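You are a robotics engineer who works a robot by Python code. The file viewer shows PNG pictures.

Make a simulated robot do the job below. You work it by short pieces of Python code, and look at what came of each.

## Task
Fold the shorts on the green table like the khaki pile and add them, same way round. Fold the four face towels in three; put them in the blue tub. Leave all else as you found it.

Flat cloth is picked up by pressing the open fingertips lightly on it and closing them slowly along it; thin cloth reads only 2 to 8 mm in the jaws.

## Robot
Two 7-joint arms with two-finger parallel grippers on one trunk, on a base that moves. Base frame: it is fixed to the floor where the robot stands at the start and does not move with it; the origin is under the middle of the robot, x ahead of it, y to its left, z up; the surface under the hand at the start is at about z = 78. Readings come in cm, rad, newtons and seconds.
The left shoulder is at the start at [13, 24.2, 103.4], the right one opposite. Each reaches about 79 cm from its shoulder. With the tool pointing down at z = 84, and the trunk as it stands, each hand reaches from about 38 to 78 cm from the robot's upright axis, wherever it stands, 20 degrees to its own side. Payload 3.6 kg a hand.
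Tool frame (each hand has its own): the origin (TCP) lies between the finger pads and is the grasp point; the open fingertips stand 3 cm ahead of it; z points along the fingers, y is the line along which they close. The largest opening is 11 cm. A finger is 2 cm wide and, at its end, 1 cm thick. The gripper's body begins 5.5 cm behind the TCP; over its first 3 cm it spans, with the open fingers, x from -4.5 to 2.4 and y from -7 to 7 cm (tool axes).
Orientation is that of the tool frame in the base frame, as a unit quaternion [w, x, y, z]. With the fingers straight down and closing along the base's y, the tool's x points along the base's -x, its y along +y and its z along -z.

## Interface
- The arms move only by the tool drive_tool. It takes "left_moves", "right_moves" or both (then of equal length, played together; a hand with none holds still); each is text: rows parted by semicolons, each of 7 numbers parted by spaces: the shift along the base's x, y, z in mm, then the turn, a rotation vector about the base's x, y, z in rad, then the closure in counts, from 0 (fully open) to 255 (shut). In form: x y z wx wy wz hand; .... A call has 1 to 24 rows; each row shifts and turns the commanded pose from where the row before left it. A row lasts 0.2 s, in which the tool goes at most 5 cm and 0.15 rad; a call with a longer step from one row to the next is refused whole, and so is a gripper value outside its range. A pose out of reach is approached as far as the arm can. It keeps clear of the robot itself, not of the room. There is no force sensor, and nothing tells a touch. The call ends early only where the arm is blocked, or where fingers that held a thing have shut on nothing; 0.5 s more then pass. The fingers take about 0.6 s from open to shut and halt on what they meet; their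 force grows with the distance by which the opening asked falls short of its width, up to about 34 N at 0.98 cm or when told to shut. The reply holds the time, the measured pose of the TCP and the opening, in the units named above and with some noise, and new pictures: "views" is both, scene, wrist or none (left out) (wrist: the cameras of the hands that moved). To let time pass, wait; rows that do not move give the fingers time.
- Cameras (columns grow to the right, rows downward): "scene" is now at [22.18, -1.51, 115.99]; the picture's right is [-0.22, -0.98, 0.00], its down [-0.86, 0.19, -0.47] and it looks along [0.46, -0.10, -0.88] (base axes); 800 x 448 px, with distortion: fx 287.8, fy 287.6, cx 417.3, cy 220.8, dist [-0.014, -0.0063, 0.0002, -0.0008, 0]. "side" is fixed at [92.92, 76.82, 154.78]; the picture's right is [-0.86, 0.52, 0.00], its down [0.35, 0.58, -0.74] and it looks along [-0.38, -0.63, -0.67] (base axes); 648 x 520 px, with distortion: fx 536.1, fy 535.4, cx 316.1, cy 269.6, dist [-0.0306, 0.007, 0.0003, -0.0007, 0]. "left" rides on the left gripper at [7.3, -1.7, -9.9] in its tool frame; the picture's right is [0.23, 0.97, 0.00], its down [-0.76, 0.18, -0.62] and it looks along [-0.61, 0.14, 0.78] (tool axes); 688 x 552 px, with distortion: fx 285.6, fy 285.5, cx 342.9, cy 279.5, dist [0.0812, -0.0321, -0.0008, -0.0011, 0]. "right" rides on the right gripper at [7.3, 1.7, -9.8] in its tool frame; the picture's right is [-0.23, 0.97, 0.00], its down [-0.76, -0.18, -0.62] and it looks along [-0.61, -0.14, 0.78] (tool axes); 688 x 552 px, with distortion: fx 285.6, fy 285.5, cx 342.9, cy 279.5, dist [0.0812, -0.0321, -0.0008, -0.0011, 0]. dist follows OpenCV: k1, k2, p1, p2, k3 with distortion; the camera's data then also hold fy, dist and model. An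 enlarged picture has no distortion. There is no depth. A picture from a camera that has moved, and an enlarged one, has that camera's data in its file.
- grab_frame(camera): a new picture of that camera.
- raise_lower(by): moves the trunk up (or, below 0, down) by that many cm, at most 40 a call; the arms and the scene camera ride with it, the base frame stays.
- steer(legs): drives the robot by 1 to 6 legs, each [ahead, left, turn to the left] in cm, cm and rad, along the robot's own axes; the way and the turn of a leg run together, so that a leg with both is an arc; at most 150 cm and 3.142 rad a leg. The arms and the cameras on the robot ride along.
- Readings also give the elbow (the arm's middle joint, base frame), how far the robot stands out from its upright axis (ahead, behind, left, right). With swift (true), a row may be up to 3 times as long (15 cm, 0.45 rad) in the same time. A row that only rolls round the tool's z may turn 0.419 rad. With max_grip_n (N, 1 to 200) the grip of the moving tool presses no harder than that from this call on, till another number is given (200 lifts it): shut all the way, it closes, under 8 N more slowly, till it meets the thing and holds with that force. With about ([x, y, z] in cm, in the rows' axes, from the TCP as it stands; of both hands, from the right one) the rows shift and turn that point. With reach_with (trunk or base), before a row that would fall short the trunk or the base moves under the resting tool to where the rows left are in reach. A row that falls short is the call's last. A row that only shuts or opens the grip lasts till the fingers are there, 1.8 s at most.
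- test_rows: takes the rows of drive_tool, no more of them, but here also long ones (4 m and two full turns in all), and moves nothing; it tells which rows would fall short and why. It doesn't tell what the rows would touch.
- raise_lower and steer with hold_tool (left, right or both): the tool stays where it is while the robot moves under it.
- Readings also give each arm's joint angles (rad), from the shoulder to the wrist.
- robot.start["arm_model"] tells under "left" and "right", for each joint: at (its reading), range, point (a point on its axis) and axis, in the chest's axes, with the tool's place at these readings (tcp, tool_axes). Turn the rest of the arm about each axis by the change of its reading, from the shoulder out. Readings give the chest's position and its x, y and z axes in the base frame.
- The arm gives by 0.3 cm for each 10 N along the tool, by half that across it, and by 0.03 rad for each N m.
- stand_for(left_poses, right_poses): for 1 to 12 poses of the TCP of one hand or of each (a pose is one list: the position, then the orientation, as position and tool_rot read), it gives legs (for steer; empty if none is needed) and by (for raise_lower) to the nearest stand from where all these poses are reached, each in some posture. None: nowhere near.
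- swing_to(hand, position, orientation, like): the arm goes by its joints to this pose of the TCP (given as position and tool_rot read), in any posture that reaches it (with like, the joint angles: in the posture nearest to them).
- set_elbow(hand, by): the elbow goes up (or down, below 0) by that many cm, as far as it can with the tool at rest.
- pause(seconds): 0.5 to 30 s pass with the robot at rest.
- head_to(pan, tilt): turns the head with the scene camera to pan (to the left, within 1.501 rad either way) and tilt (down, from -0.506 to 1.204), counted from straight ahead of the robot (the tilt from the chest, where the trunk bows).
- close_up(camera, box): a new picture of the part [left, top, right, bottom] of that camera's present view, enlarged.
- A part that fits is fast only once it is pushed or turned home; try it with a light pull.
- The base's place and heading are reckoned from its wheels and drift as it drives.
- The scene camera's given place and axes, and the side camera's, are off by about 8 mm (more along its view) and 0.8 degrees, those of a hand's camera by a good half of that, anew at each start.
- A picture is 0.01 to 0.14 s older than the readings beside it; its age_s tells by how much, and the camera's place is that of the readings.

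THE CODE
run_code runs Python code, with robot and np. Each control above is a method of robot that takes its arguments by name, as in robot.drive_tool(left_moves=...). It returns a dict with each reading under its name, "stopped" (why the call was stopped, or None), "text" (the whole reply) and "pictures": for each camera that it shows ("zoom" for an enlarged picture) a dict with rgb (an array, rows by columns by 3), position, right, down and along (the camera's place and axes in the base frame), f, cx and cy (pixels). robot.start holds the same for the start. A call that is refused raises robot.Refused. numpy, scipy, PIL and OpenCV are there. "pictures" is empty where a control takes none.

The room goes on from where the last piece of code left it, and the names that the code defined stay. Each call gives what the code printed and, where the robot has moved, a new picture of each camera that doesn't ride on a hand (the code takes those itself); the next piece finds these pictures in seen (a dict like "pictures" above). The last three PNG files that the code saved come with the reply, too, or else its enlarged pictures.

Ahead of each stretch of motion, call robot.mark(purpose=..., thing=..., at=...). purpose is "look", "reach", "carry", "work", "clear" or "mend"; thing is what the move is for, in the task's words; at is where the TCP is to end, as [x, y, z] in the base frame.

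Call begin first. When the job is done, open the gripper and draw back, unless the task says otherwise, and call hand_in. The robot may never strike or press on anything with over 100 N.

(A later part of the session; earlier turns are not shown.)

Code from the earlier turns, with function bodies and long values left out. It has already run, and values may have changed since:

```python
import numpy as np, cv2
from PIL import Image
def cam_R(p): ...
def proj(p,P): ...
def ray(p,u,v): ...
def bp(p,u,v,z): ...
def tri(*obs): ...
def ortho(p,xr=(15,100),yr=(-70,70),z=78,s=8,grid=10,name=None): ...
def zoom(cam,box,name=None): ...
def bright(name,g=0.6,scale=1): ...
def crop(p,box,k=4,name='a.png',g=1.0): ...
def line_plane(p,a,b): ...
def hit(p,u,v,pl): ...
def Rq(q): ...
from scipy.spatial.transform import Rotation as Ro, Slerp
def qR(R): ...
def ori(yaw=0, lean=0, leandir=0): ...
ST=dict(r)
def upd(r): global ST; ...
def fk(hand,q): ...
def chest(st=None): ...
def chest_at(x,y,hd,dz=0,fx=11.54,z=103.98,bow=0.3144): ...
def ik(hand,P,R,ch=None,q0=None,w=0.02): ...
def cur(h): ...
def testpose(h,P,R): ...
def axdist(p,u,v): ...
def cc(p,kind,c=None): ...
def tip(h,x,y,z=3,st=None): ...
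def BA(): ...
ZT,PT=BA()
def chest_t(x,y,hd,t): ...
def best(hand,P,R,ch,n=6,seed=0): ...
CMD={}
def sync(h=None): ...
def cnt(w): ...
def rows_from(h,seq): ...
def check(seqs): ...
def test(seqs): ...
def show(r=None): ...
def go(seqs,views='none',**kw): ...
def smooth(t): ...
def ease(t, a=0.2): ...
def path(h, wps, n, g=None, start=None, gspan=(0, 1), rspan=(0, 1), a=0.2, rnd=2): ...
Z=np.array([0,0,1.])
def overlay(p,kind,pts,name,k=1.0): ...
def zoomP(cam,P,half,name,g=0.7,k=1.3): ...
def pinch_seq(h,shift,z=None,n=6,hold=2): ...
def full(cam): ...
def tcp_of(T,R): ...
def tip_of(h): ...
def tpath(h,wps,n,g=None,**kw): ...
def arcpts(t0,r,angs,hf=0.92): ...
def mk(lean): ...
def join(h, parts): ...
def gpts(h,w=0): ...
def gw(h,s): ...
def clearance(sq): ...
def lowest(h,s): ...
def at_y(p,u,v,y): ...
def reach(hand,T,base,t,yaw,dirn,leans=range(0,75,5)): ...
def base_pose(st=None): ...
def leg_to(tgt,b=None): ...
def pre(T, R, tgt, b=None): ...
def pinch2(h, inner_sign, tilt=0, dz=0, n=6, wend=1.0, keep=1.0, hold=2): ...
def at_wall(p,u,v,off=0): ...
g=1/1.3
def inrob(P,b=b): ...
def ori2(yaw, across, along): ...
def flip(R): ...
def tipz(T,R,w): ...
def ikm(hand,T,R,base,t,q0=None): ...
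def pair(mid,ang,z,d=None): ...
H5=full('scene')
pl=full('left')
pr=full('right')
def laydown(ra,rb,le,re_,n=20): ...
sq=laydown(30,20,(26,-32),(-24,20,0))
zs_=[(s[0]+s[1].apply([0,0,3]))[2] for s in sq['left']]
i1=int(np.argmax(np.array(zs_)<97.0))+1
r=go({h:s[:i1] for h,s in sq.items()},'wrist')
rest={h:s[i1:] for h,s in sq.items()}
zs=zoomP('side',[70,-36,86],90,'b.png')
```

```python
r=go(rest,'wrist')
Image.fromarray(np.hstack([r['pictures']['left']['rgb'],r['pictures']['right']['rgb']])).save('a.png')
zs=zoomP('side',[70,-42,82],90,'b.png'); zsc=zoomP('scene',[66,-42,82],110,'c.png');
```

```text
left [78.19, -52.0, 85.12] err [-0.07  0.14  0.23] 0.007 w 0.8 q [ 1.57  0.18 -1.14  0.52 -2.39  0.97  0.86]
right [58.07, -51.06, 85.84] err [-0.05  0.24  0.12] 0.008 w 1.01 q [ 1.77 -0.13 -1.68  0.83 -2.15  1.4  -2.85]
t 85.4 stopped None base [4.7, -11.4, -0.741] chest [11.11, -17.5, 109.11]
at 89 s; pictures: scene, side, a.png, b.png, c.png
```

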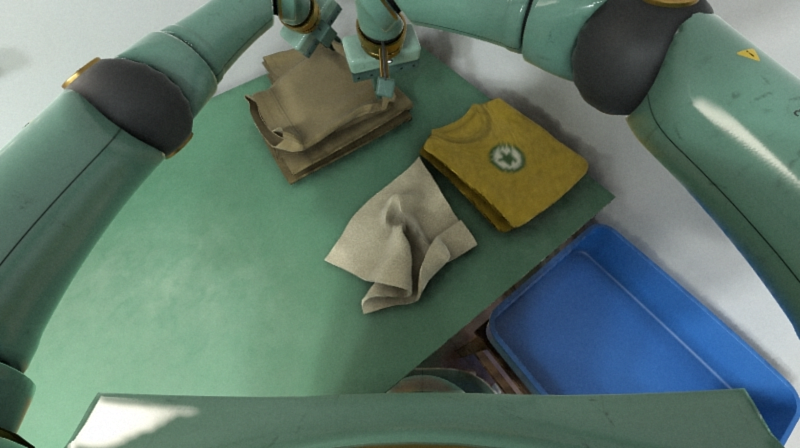

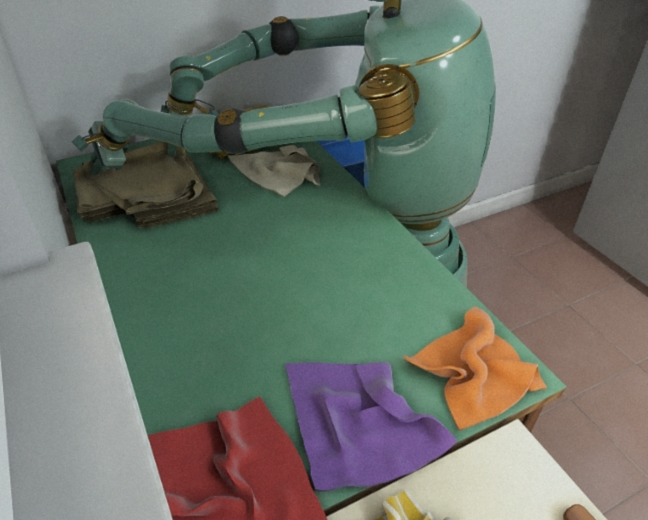

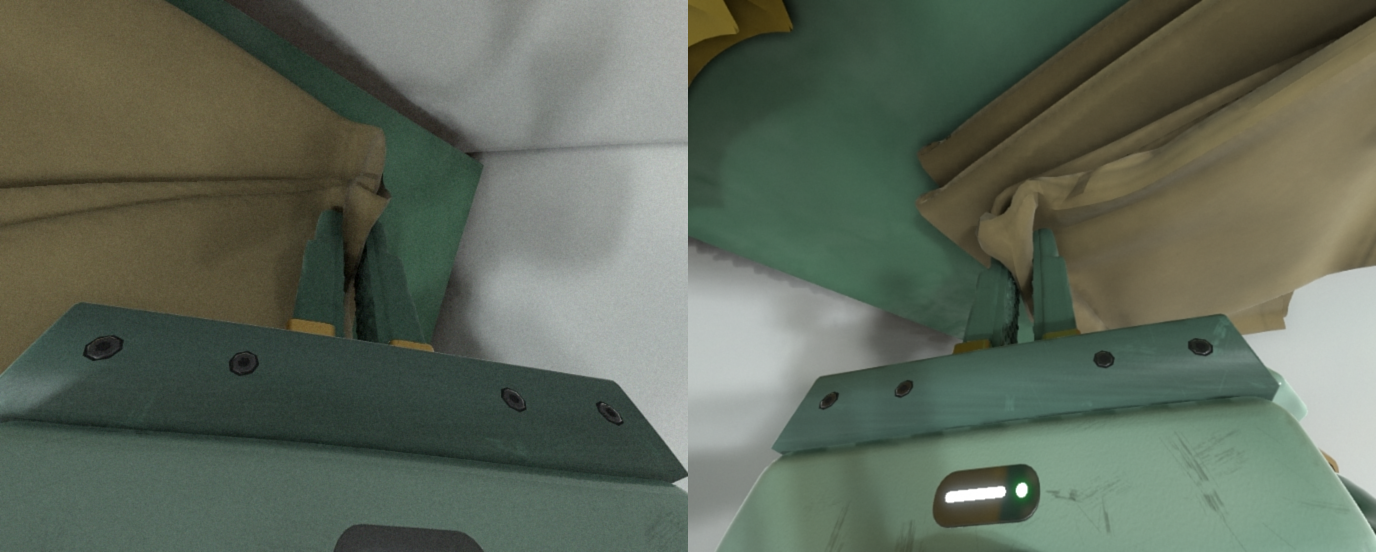

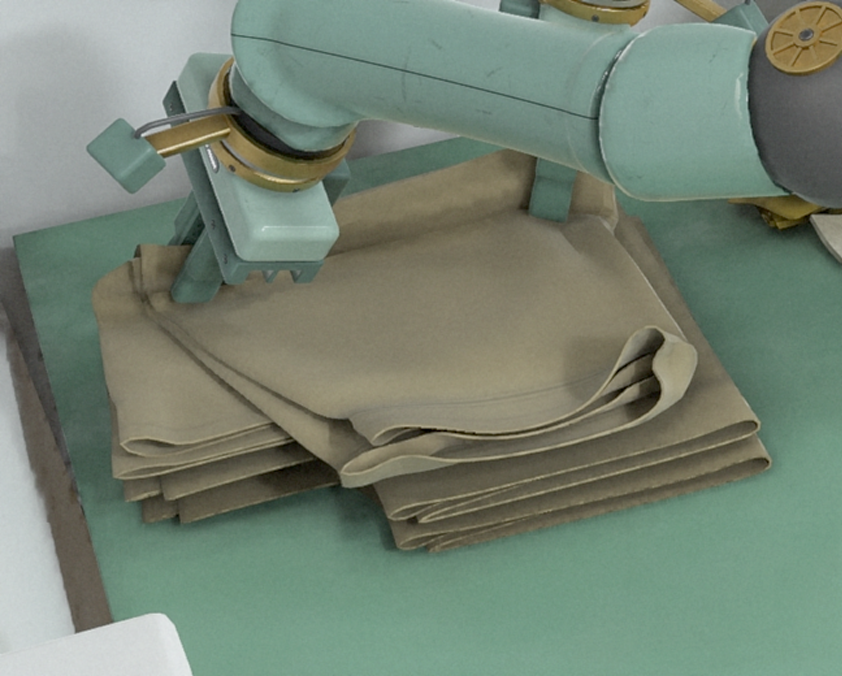

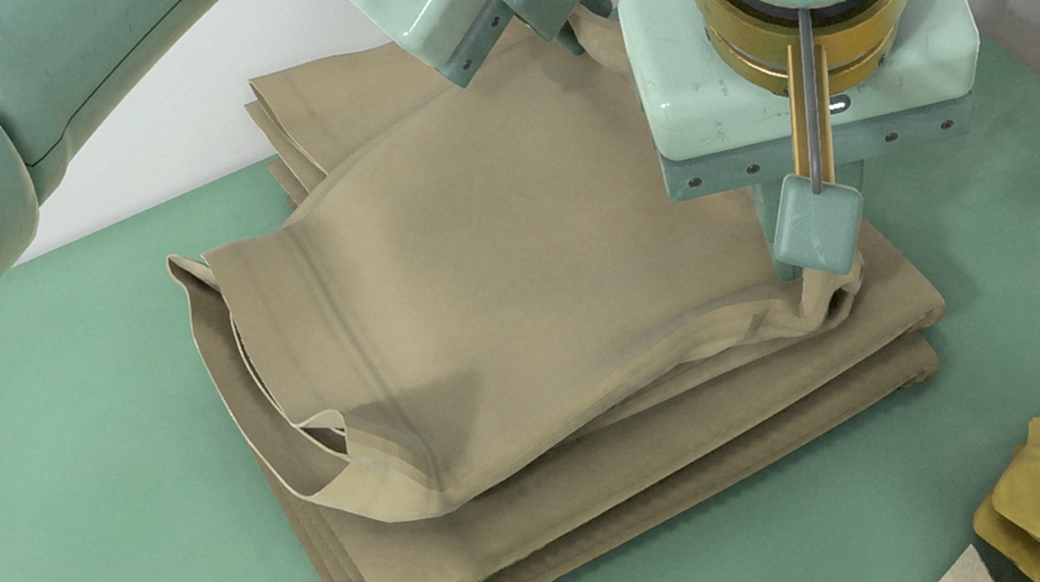

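```python
def inner_pt(h,sign):
    p,R,g=CMD[h]; w=max(11*(1-g/255),ST[h+'_width'] if g>250 else 0); return p+R.apply([0,sign*w/2,3])
def fmove(h,sign,wps,n,w0=None):
    # move the fingertip on side 'sign' through wps [(P,R,w)], linear pieces
    p,R,g=CMD[h]; w=w0 if w0 is not None else max(11*(1-g/255),ST[h+'_width'] if g>250 else 0)
    P=p+R.apply([0,sign*w/2,3]); out=[]
    for (Pn,Rn,wn),m in zip(wps,n):
        Rn=R if Rn is None else Rn; wn=w if wn is None else wn; Pn=np.array(Pn,float)
        for i in range(1,m+1):
            t=i/m; Ri=Slerp([0,1],Ro.concatenate([R,Rn]))(t); wi=w+(wn-w)*t; Pi=P+(Pn-P)*t
            out.append((Pi-Ri.apply([0,sign*wi/2,3]),Ri,cnt(wi)))
        P,R,w=Pn,Rn,wn
    return out
il=inner_pt('left',-1); ir=inner_pt('right',1); print(il,ir)
sq={'left':fmove('left',-1,[(il+[0,0,0.6],flip(ori2(-5,29,-38)),5.0)],[5]),'right':fmove('right',1,[(ir+[0,0,0.4],ori2(-24,20,-5),5.5)],[5])}
t=test(sq); print(t,clearance(sq))
if 'every' in t:
    robot.mark(purpose="clear", thing="shorts", at=list(sq['left'][-1][0]))
    r=go(sq,'wrist')
    Image.fromarray(np.hstack([r['pictures']['left']['rgb'],r['pictures']['right']['rgb']])).save('a.png')
    zs=zoomP('side',[70,-42,82],90,'b.png'); zsc=zoomP('scene',[66,-42,82],110,'c.png');
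```

```text
[ 79.47427815 -53.34371083  82.38803229] [ 59.26068876 -51.25702031  82.9       ]
every row is in reach [7.3, 7.2, 7.1, 7.1, 7.0]
left [77.99, -53.54, 86.58] err [-0.    0.03 -0.01] 0.003 w 5.0 q [ 1.54  0.21 -1.12  0.62 -2.44  0.89  1.01]
right [57.27, -53.06, 86.39] err [-0.04  0.06  0.04] 0.005 w 5.49 q [ 1.81 -0.12 -1.74  0.84 -2.17  1.44 -2.87]
t 94.0 stopped None base [4.7, -11.4, -0.741] chest [11.15, -17.59, 109.08]
at 94 s; pictures: scene, side, a.png, b.png, c.png
```

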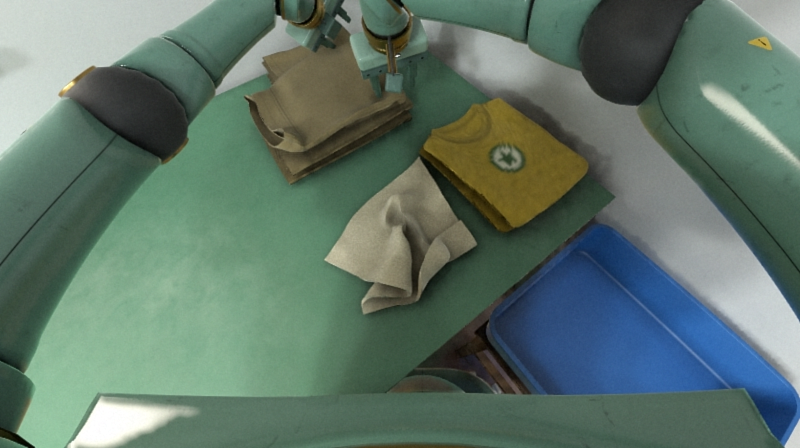

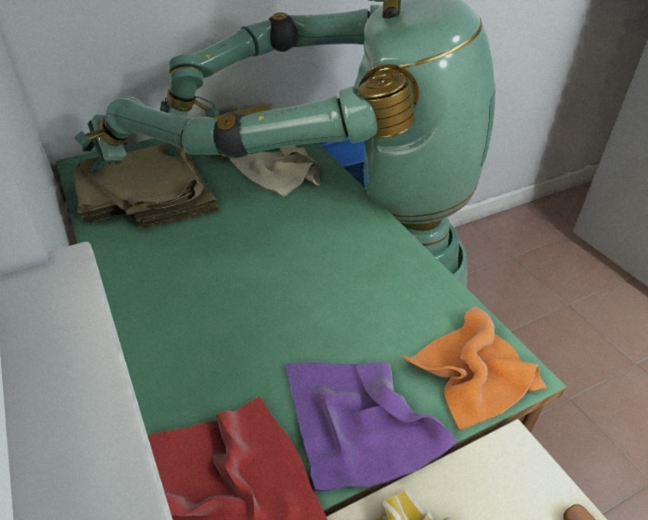

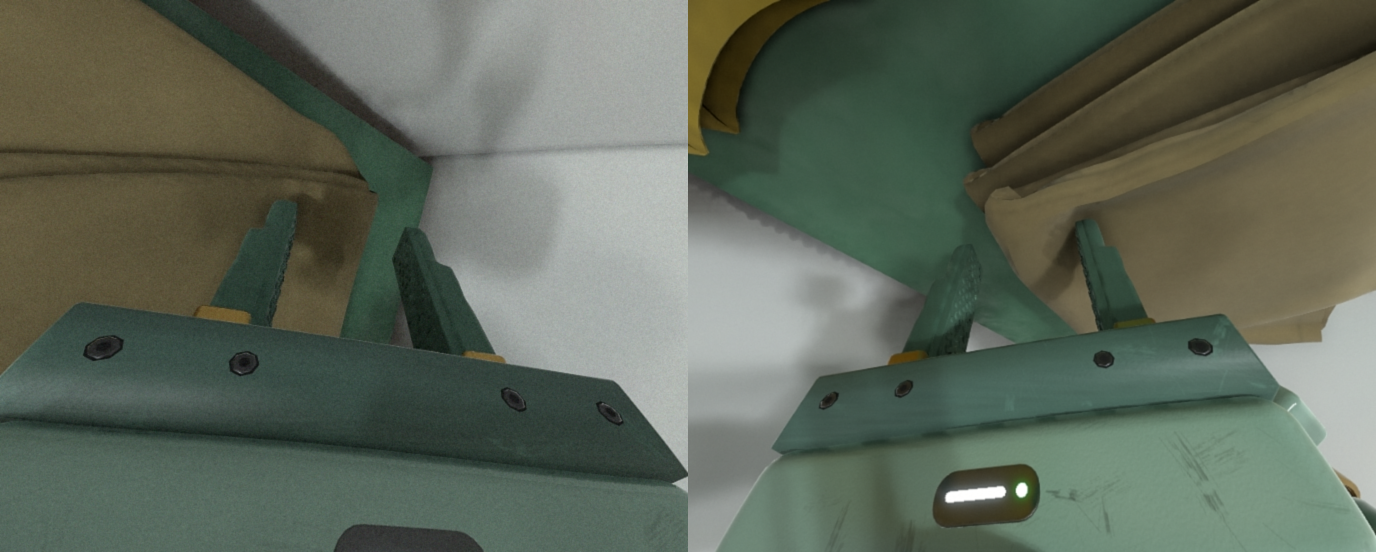

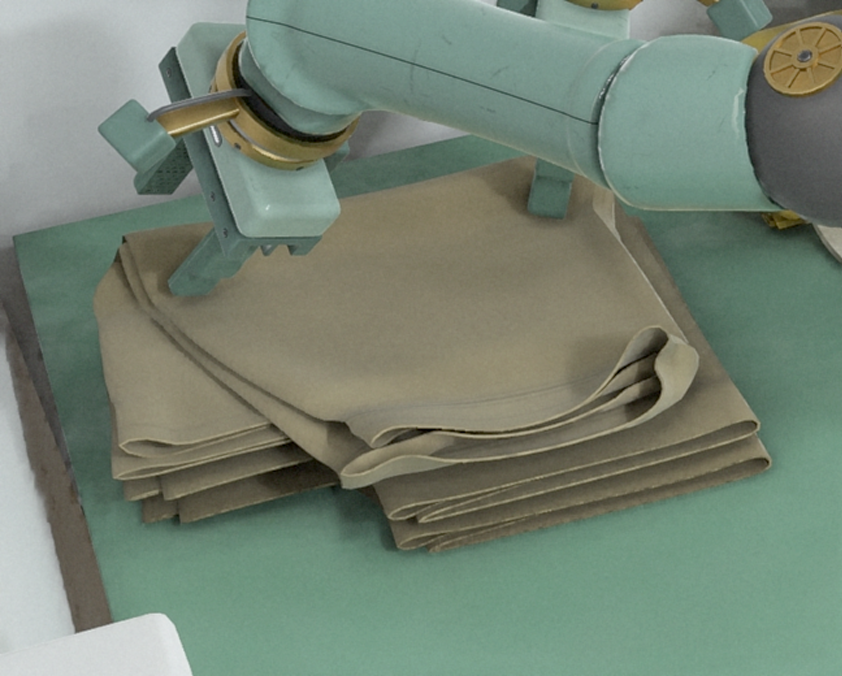

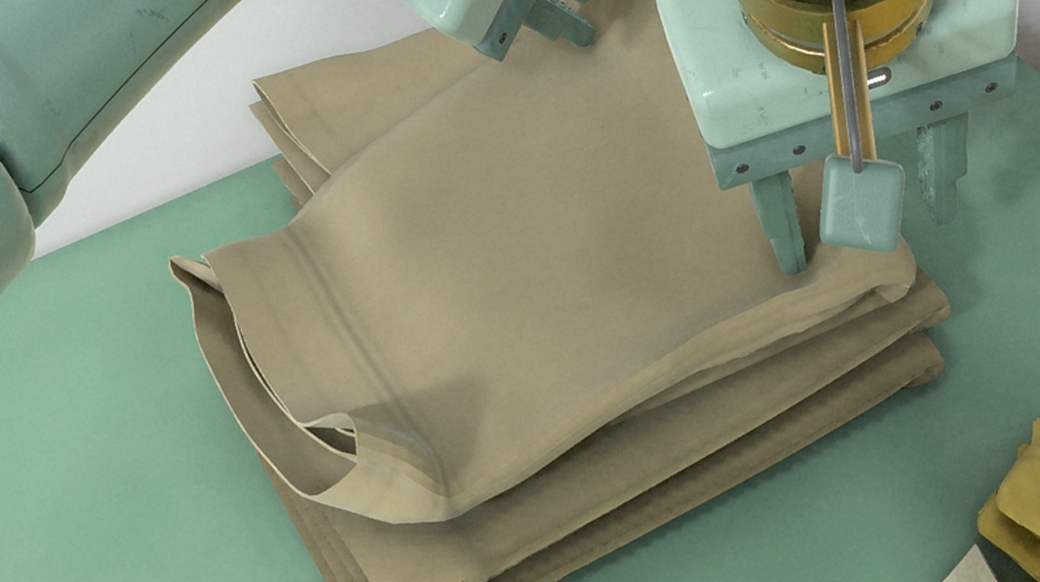

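```python
print('top',tri((zsc,340*g,413*g),(zs,655*g,326*g)))
print('top2',tri((zsc,357*g,456*g),(zs,688*g,343*g)))
print('low lip',tri((zsc,305*g,495*g),(zs,655*g,418*g)))
print('far1',tri((zsc,203*g,255*g),(zs,372*g,443*g)))
print('far2',tri((zsc,171*g,260*g),(zs,342*g,482*g)))
print('hem',tri((zsc,253*g,80*g),(zs,121*g,443*g)))
print('base of curl',bp(zsc,445*g,497*g,82.5),bp(zsc,400*g,520*g,82))
z_=cc(zoom('scene',[235,100,335,170],'a.png'),'scene'); bright('a.png',0.7,1.3)
z2_=cc(zoom('side',[150,160,230,224],'b.png'),'side'); bright('b.png',0.7,1.3)
```

```text
top (array([ 60.74364034, -31.73327482,  85.80703283]), [np.float64(0.3541970931470865), np.float64(0.35419709314707926)])
top2 (array([ 59.45739561, -31.17533738,  84.78173191]), [np.float64(0.5253402902007185), np.float64(0.5253402902006752)])
low lip (array([ 62.35980998, -29.26490571,  82.10631364]), [np.float64(0.36631531258296174), np.float64(0.3663153125829695)])
far1 (array([ 75.78022377, -32.67860385,  83.38401929]), [np.float64(0.28642968351650894), np.float64(0.28642968351652165)])
far2 (array([ 77.865562  , -31.68866828,  82.42174515]), [np.float64(0.33505619724790114), np.float64(0.3350561972478971)])
hem (array([ 86.41910761, -40.36755012,  82.68033119]), [np.float64(0.23443042183841334), np.float64(0.234430421838415)])
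base of curl [ 58.53797636 -33.32869861  82.5       ] [ 59.26731913 -31.55408812  82.        ]
at 94 s; pictures: a.png, b.png
```

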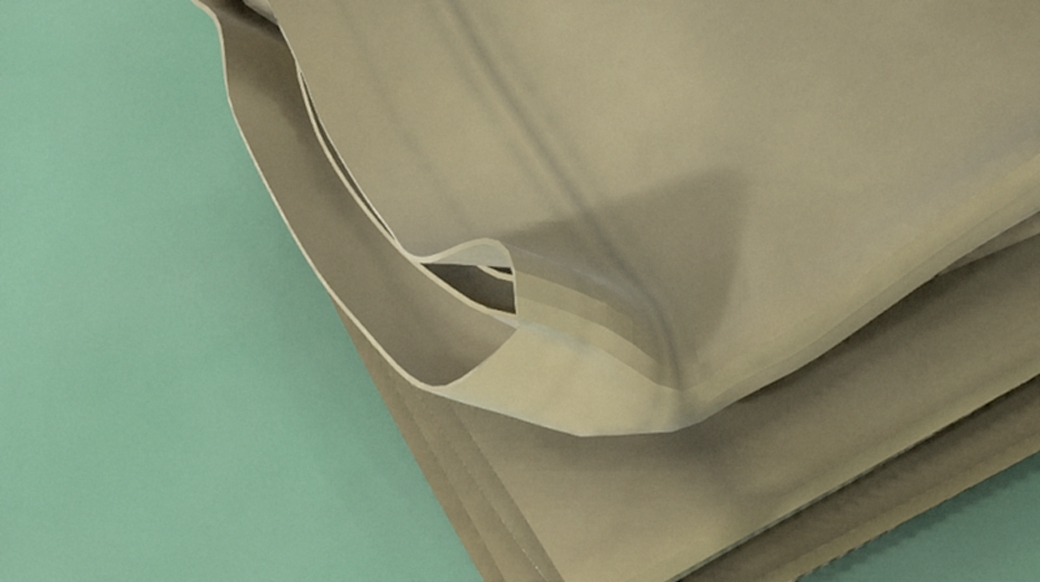

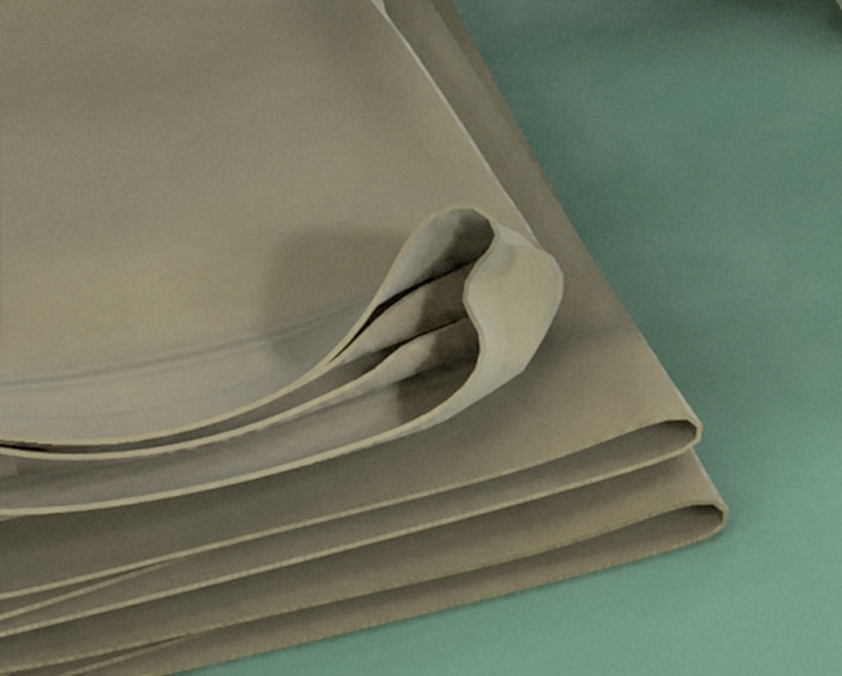

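```python
RI=flip(ori2(10,5,-18))
ir=inner_pt('right',1)
L=join('left',[lambda h:tpath(h,[([76,-52,87],None),([65.5,-41,87],None),([62.3,-38,83.3],RI)],9,255,gspan=(.2,.8)),
               lambda h:tpath(h,[([61.2,-34.8,82.2],None),([59.9,-31.2,80.9],None)],6,a=0.15)])
L+= [L[-1]]*2
Rr=fmove('right',1,[(ir+[0,0,-1.35],None,None)],[4]); Rr=[(CMD['right'][0],CMD['right'][1],CMD['right'][2])]*4+Rr; Rr+=[Rr[-1]]*(len(L)-len(Rr))
sq={'left':L,'right':Rr}
t=test(sq); print(t,clearance(sq))
if 'every' in t and min(clearance(sq))>1.5:
    robot.mark(purpose="work", thing="shorts", at=list(sq['left'][-1][0]))
    r=go(sq,'wrist')
    Image.fromarray(np.hstack([r['pictures']['left']['rgb'],r['pictures']['right']['rgb']])).save('a.png')
    zs=zoomP('side',[64,-34,82],60,'b.png'); zsc=zoomP('scene',[62,-34,82],70,'c.png');
```

```text
every row is in reach [7.4, 7.2, 6.4, 5.0, 4.2, 4.2, 3.5, 4.1, 4.2, 4.8, 5.9, 6.9, 8.0, 9.1, 9.8, 9.8, 9.8]
left [59.48, -30.55, 84.64] err [-0.   -0.21  0.9 ] 0.024 w 0.0 q [ 1.41  0.96 -1.27  2.01 -2.49  1.61  1.47]
right [57.24, -52.91, 85.59] err [-0.07  0.21  0.59] 0.018 w 5.53 q [ 1.77 -0.12 -1.7   0.84 -2.22  1.44 -2.87]
t 97.4 stopped None base [4.7, -11.41, -0.741] chest [11.0, -17.56, 109.04]
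at 98 s; pictures: scene, side, a.png, b.png, c.png
```

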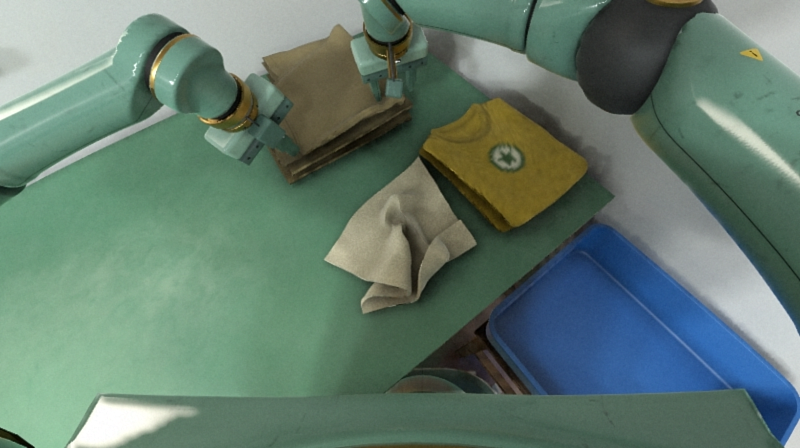

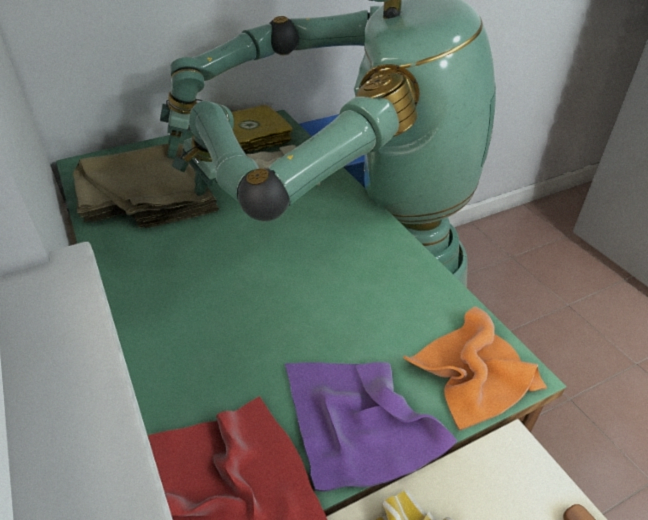

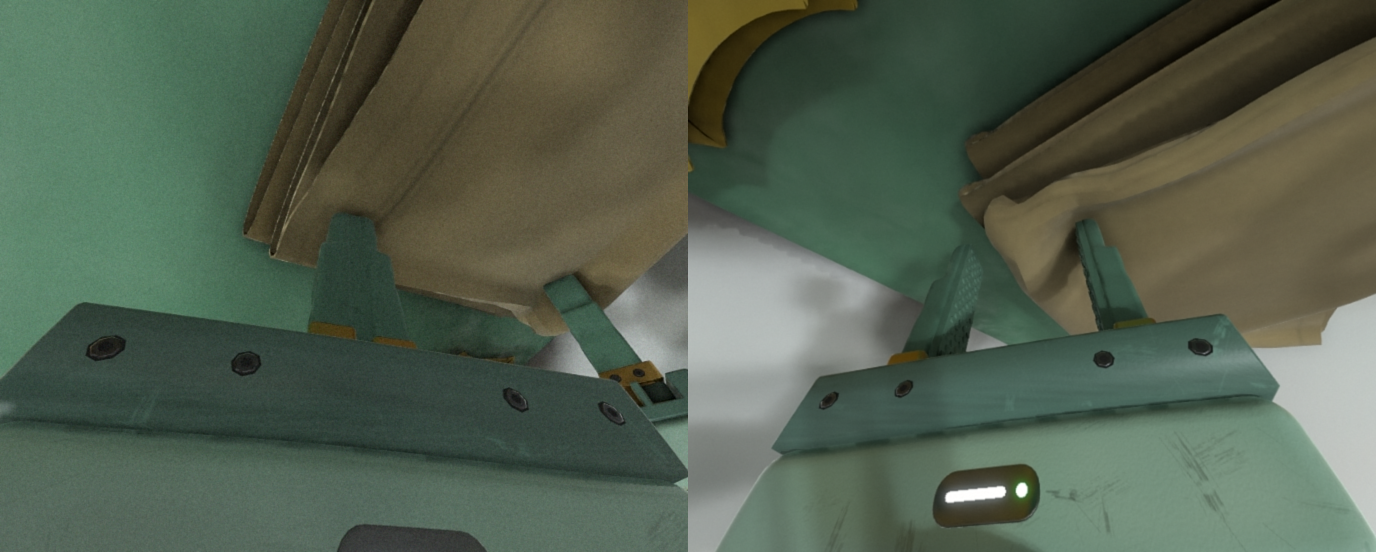

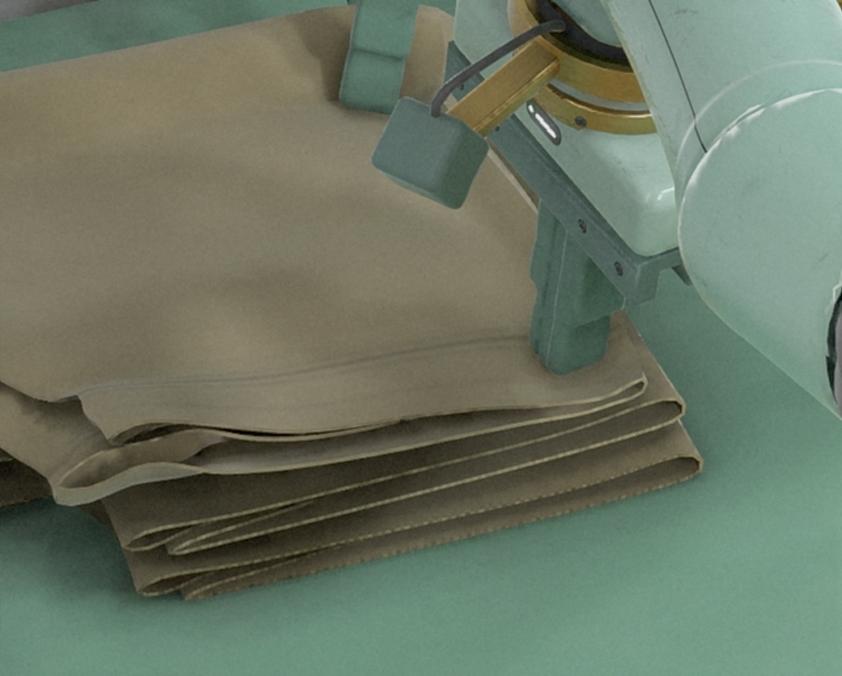

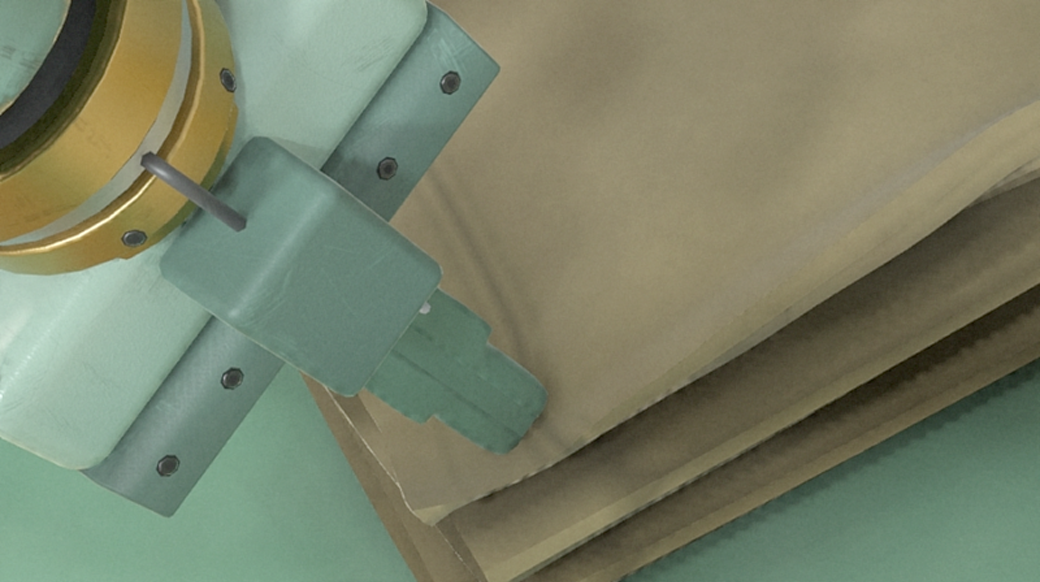

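```python
H6=full('scene'); SDn=full('side')
print('purple edge',bp(SDn,286,364,78.25),bp(SDn,312,490,78.25),np.linalg.norm(bp(SDn,286,364,78.25)-bp(SDn,312,490,78.25)))
zt1=cc(zoom('scene',[300,145,520,325],'a.png'),'scene'); bright('a.png',0.9,1.6)
ortho(zt1,z=78.25,xr=(20,54),yr=(-54,-16),s=24,grid=2,name='b.png')
ortho(H6,z=73.3,xr=(-35,25),yr=(-80,-25),s=14,grid=5,name='c.png');
```

```text
purple edge [66.20816409 23.11352013 78.25      ] [74.29492589 45.43464598 78.25      ] 23.740858784600526
at 98 s; pictures: a.png, b.png, c.png
```

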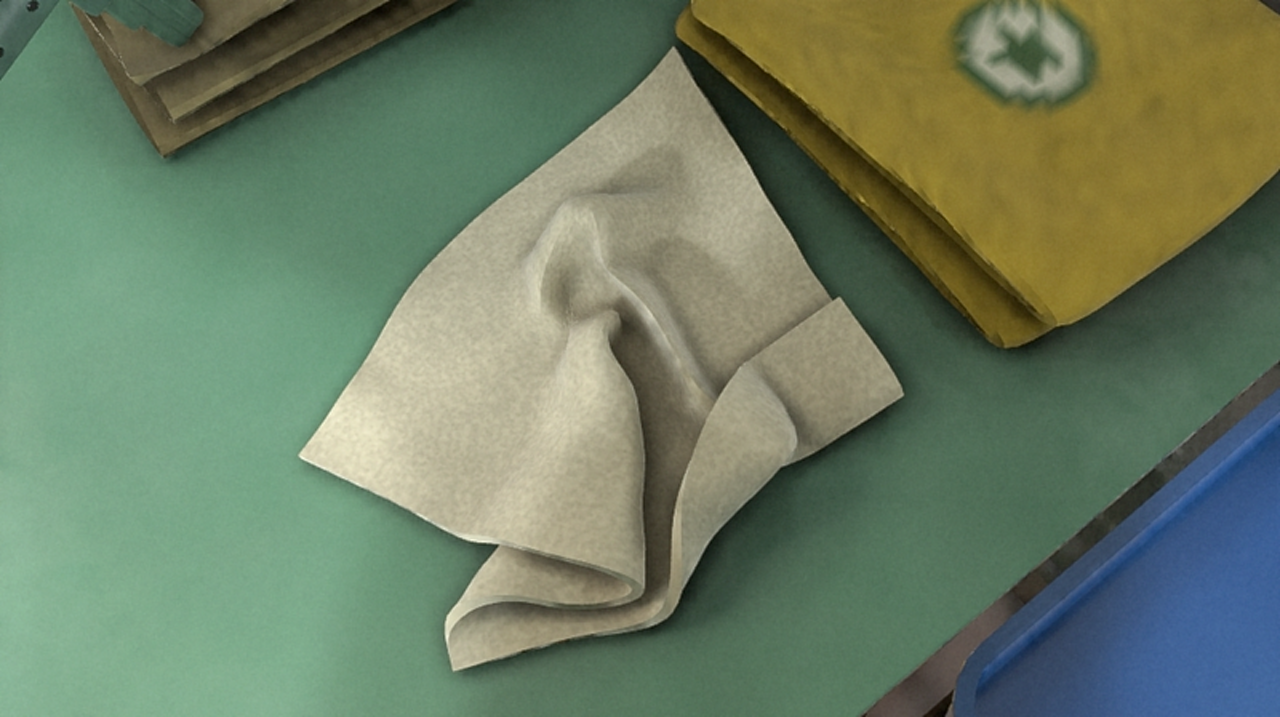

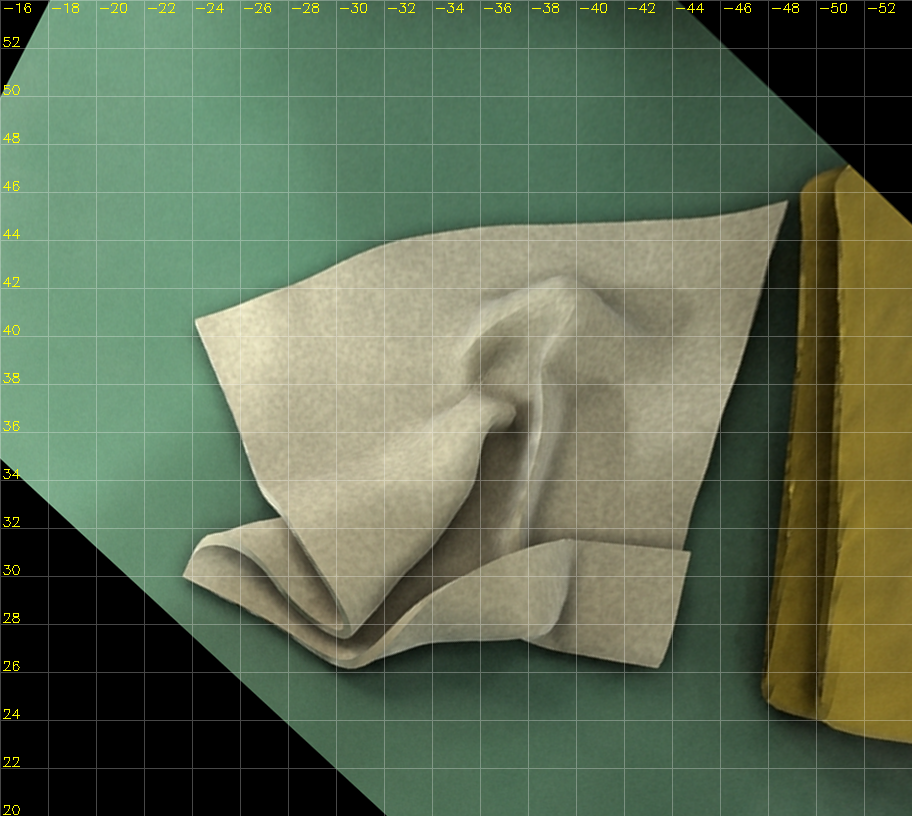

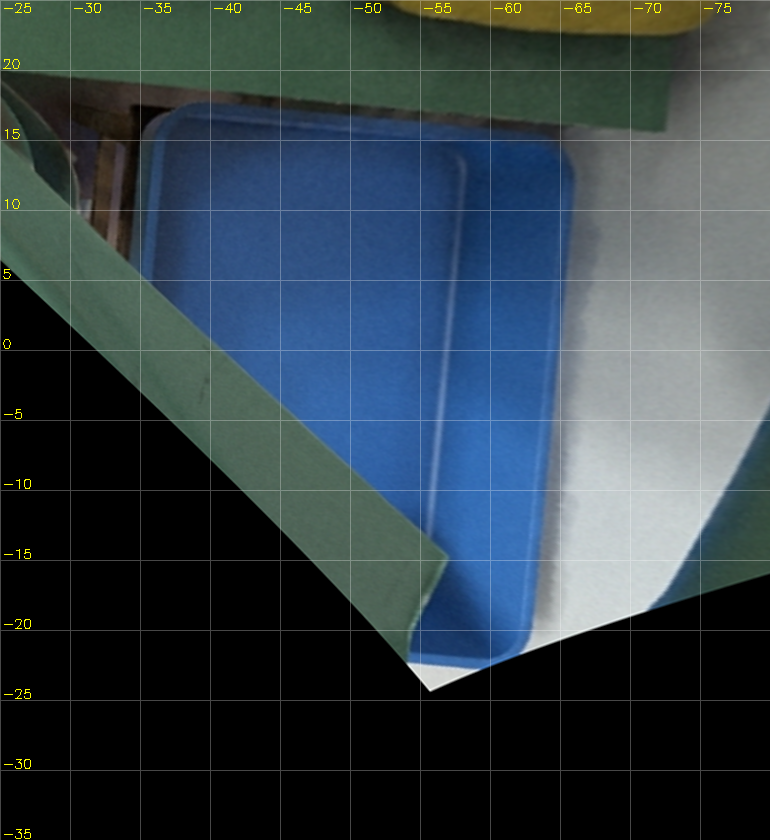

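```python
ZTAB={'left':77.85,'right':78.2}
def az(a): return np.array([np.cos(np.radians(a)),np.sin(np.radians(a)),0])
def edge_grasp(h,E,n,w=4.2,gap=0.3,yaw=None,across=-10,tilt=3,thick=0.3,press=0.2):
    # E: point on the cloth's edge, n: outward azimuth. returns TCP pose, and the sign of the inner finger
    yaw=(n+90 if h=='left' else n-90) if yaw is None else yaw
    sign=1 if np.cos(np.radians(yaw+90-n))<0 else -1
    R=ori2(yaw,across,tilt*sign)
    I=np.array([E[0],E[1],0.])+az(n)*(gap-w)
    low=min(R.apply([x,sign*y,0])[2] for x in (-.9,.9) for y in (0,.8))
    I[2]=ZTAB[h]+thick-press-low
    return I-R.apply([0,sign*w/2,3]),R,sign
def ttip(P,R): return P+R.apply([0,0,3.])
GL=edge_grasp('left',(41.5,-26.2),21); GR=edge_grasp('right',(44.95,-45.7),-11)
hl=ttip(GL[0],GL[1])+3.5*Z; hr=ttip(GR[0],GR[1])+3.5*Z
tl=tip_of('left'); tr=tip_of('right')
sq={'left':tpath('left',[(tl+[0,0.3,5.5],None),(hl+[5,1.5,5],None),(hl,GL[1])],13,cnt(4.2),gspan=(.3,.9),rspan=(.12,1)),
    'right':tpath('right',[(tr+[0,0,5],None),(hr+[3,-2,5],None),(hr,GR[1])],13,cnt(4.2),gspan=(.3,.9),rspan=(.12,1))}
t=test(sq); print(t,clearance(sq))
```

```text
every row is in reach [9.8, 9.9, 10.4, 9.2, 8.3, 7.6, 6.8, 7.2, 8.1, 6.2, 4.8, 4.0, 4.4]
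at 98 s; pictures: scene, side
```

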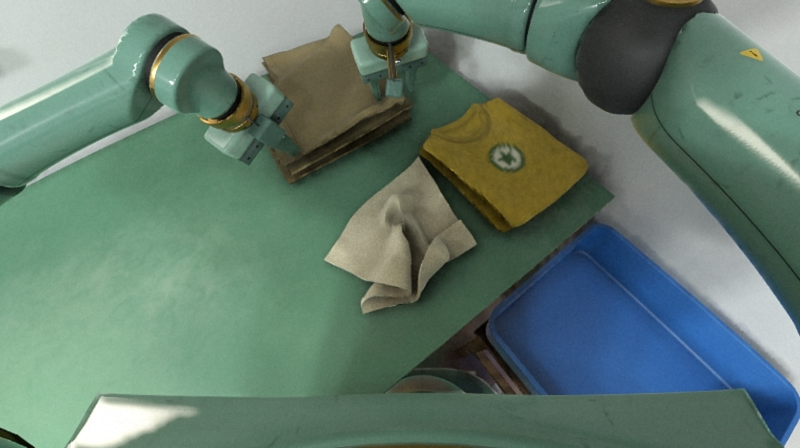

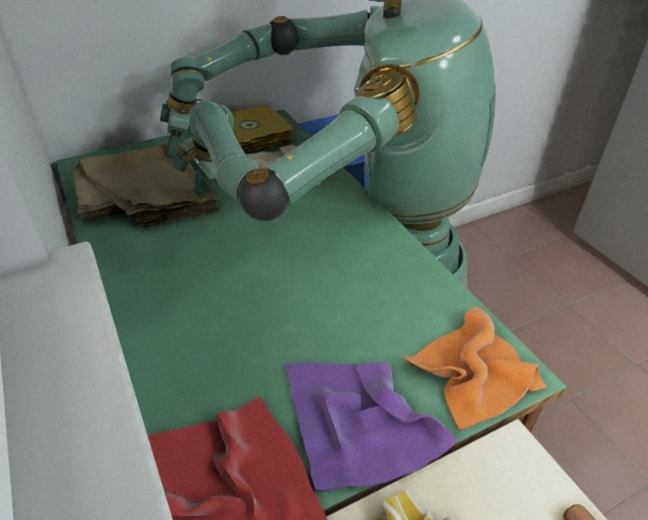

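```python
robot.mark(purpose="reach", thing="cream face towel", at=list(GL[0]))
r=go(sq,'wrist')
def fingers_on(G,w,z=78.25):
    P,R,s=G; out=[]
    for sg in (1,-1):
        for x in (-1,1):
            q=P+R.apply([x,sg*w/2,3]); q[2]=z; out.append(q)
    return out
def wrist_overlay(r,ptsL,ptsR,name='a.png'):
    ims=[]
    for h,pts in (('left',ptsL),('right',ptsR)):
        if h not in r['pictures']: continue
        p=cc(r['pictures'][h],h); im=np.ascontiguousarray(p['rgb']).copy()
        for P in pts:
            u,v=proj(p,np.array(P,float)[None])[0]; cv2.drawMarker(im,(int(u),int(v)),(255,0,0) if h else 0,0,7,1)
        ims.append(cv2.resize(im[60:420,130:560],None,fx=1.7,fy=1.7,interpolation=cv2.INTER_CUBIC))
    Image.fromarray(np.hstack(ims)).save(name)
wrist_overlay(r,fingers_on(GL,4.2),fingers_on(GR,4.2))
zoomP('side',[70,-42,81],80,'b.png'); zoomP('scene',[66,-42,82],100,'c.png');
```

```text
left [39.72, -26.25, 84.5] err [-0.05  0.05  0.05] 0.004 w 4.2 q [ 1.6   0.78 -1.58  2.49 -2.51  1.8   0.69]
right [43.21, -45.82, 84.84] err [-0.02  0.08  0.04] 0.005 w 4.2 q [ 1.64  0.2  -1.48  1.43 -2.17  1.86 -1.49]
t 100.7 stopped None base [4.7, -11.4, -0.741] chest [11.17, -17.57, 109.01]
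at 101 s; pictures: scene, side, a.png, b.png, c.png
```

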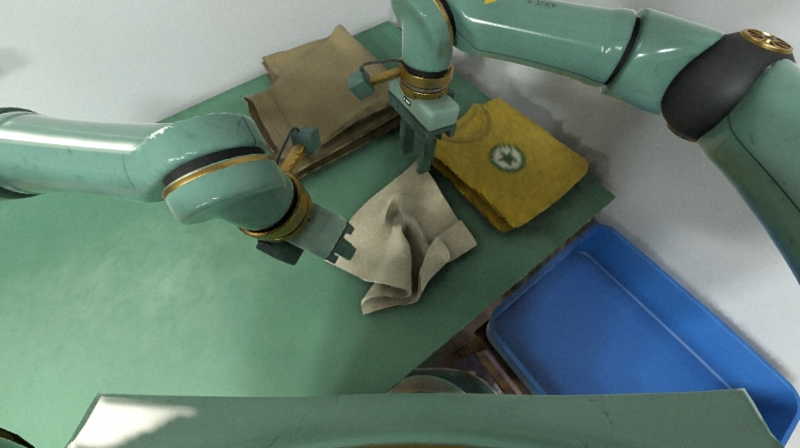

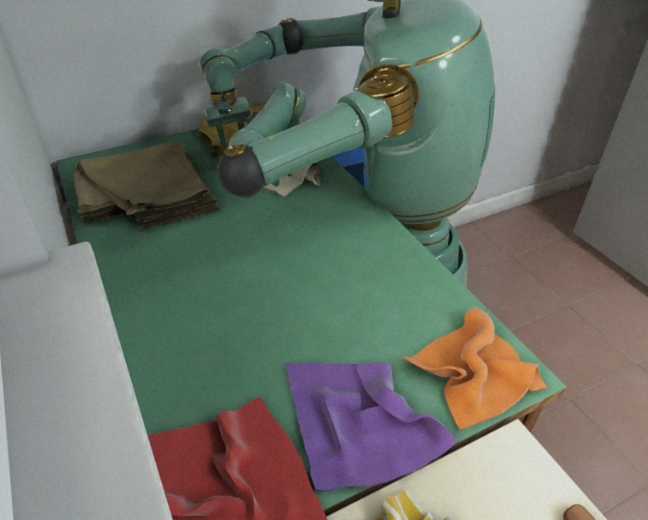

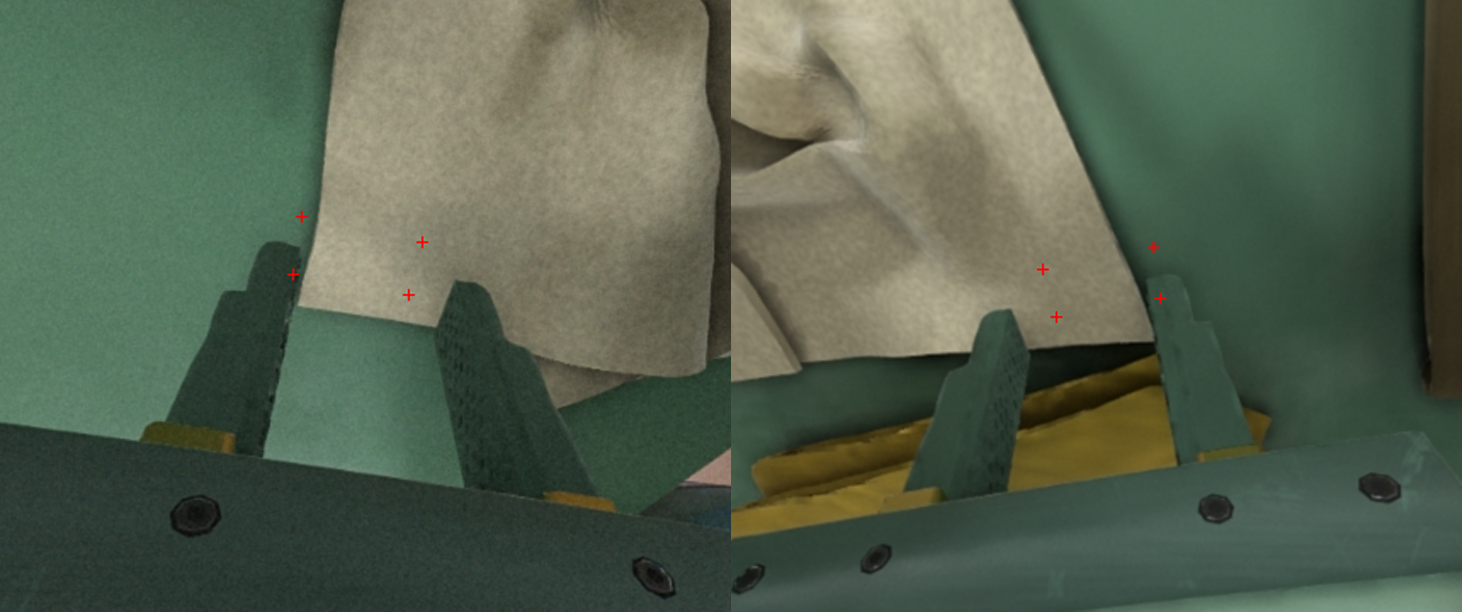

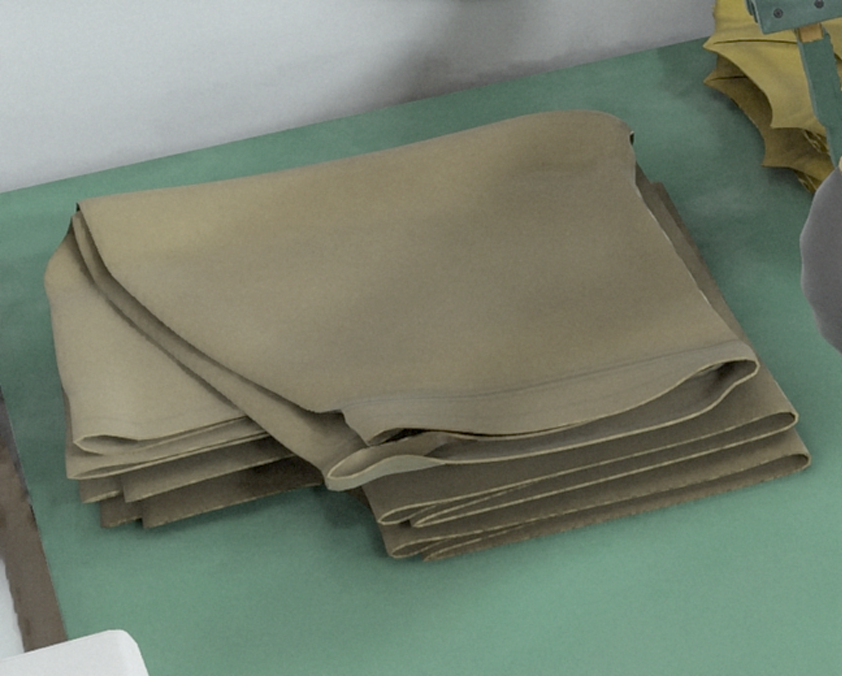

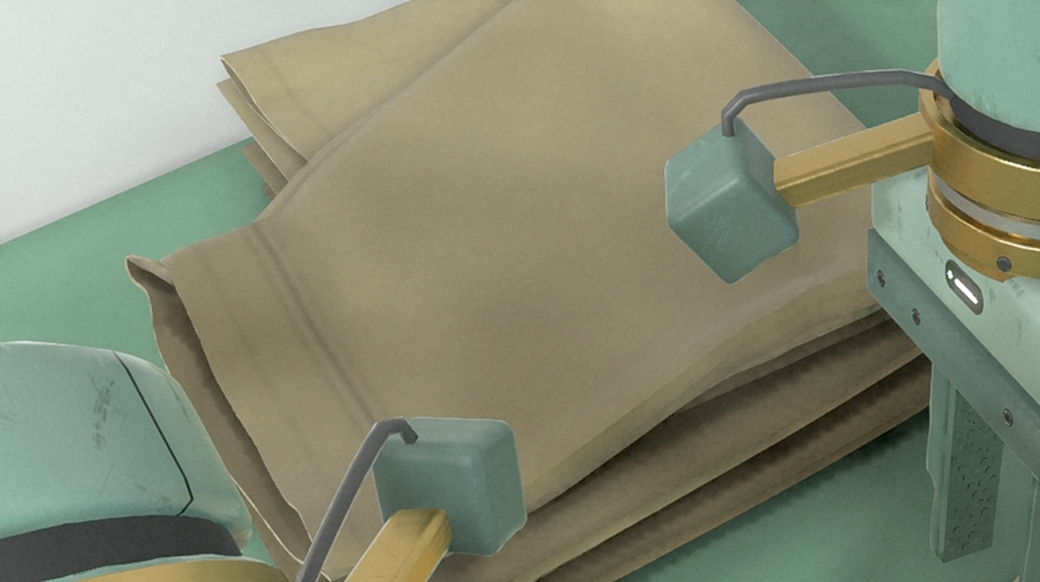

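```python
GL=edge_grasp('left',(41.35,-26.3),21); GR=edge_grasp('right',(44.65,-45.9),-11)
sq={'left':path('left',[(GL[0],GL[1])],4),'right':path('right',[(GR[0],GR[1])],4)}
r=go(sq)
def press_fix(h,want=0.22):
    e=ST[h+'_position'][2]-CMD[h][0][2]
    return float(np.clip(e-want-0.03,-0.3,0.5)) if abs(e-want)>0.08 else 0.0
print(press_fix('left'),press_fix('right'))
sq={'left':pinch2('left',GL[2],0,press_fix('left') or 1e-6,n=5,wend=0.7),'right':pinch2('right',GR[2],0,press_fix('right') or 1e-6,n=5,wend=0.7)}
r=go(sq,'wrist')
wrist_overlay(r,[],[])
zoomP('scene',[38,-36,79],110,'b.png',0.9);
```

```text
left [39.64, -26.37, 81.18] err [0.02 0.03 0.23] 0.002 w 4.2 q [ 1.52  0.78 -1.65  2.45 -2.61  1.74  0.7 ]
right [42.92, -45.96, 81.55] err [-0.01  0.14  0.25] 0.006 w 4.2 q [ 1.58  0.21 -1.51  1.42 -2.18  1.79 -1.48]
t 101.8 stopped None base [4.7, -11.4, -0.741] chest [11.09, -17.52, 109.07]
0.0 0.0
left [37.94, -26.98, 81.27] err [-0.05  0.05  0.23] 0.0 w 0.42 q [ 1.52  0.71 -1.65  2.46 -2.63  1.78  0.75]
right [41.27, -45.61, 81.64] err [0.05 0.15 0.25] 0.008 w 0.63 q [ 1.58  0.25 -1.51  1.52 -2.2   1.8  -1.42]
t 108.8 stopped None base [4.7, -11.4, -0.741] chest [11.12, -17.56, 109.05]
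at 109 s; pictures: scene, side, a.png, b.png
```

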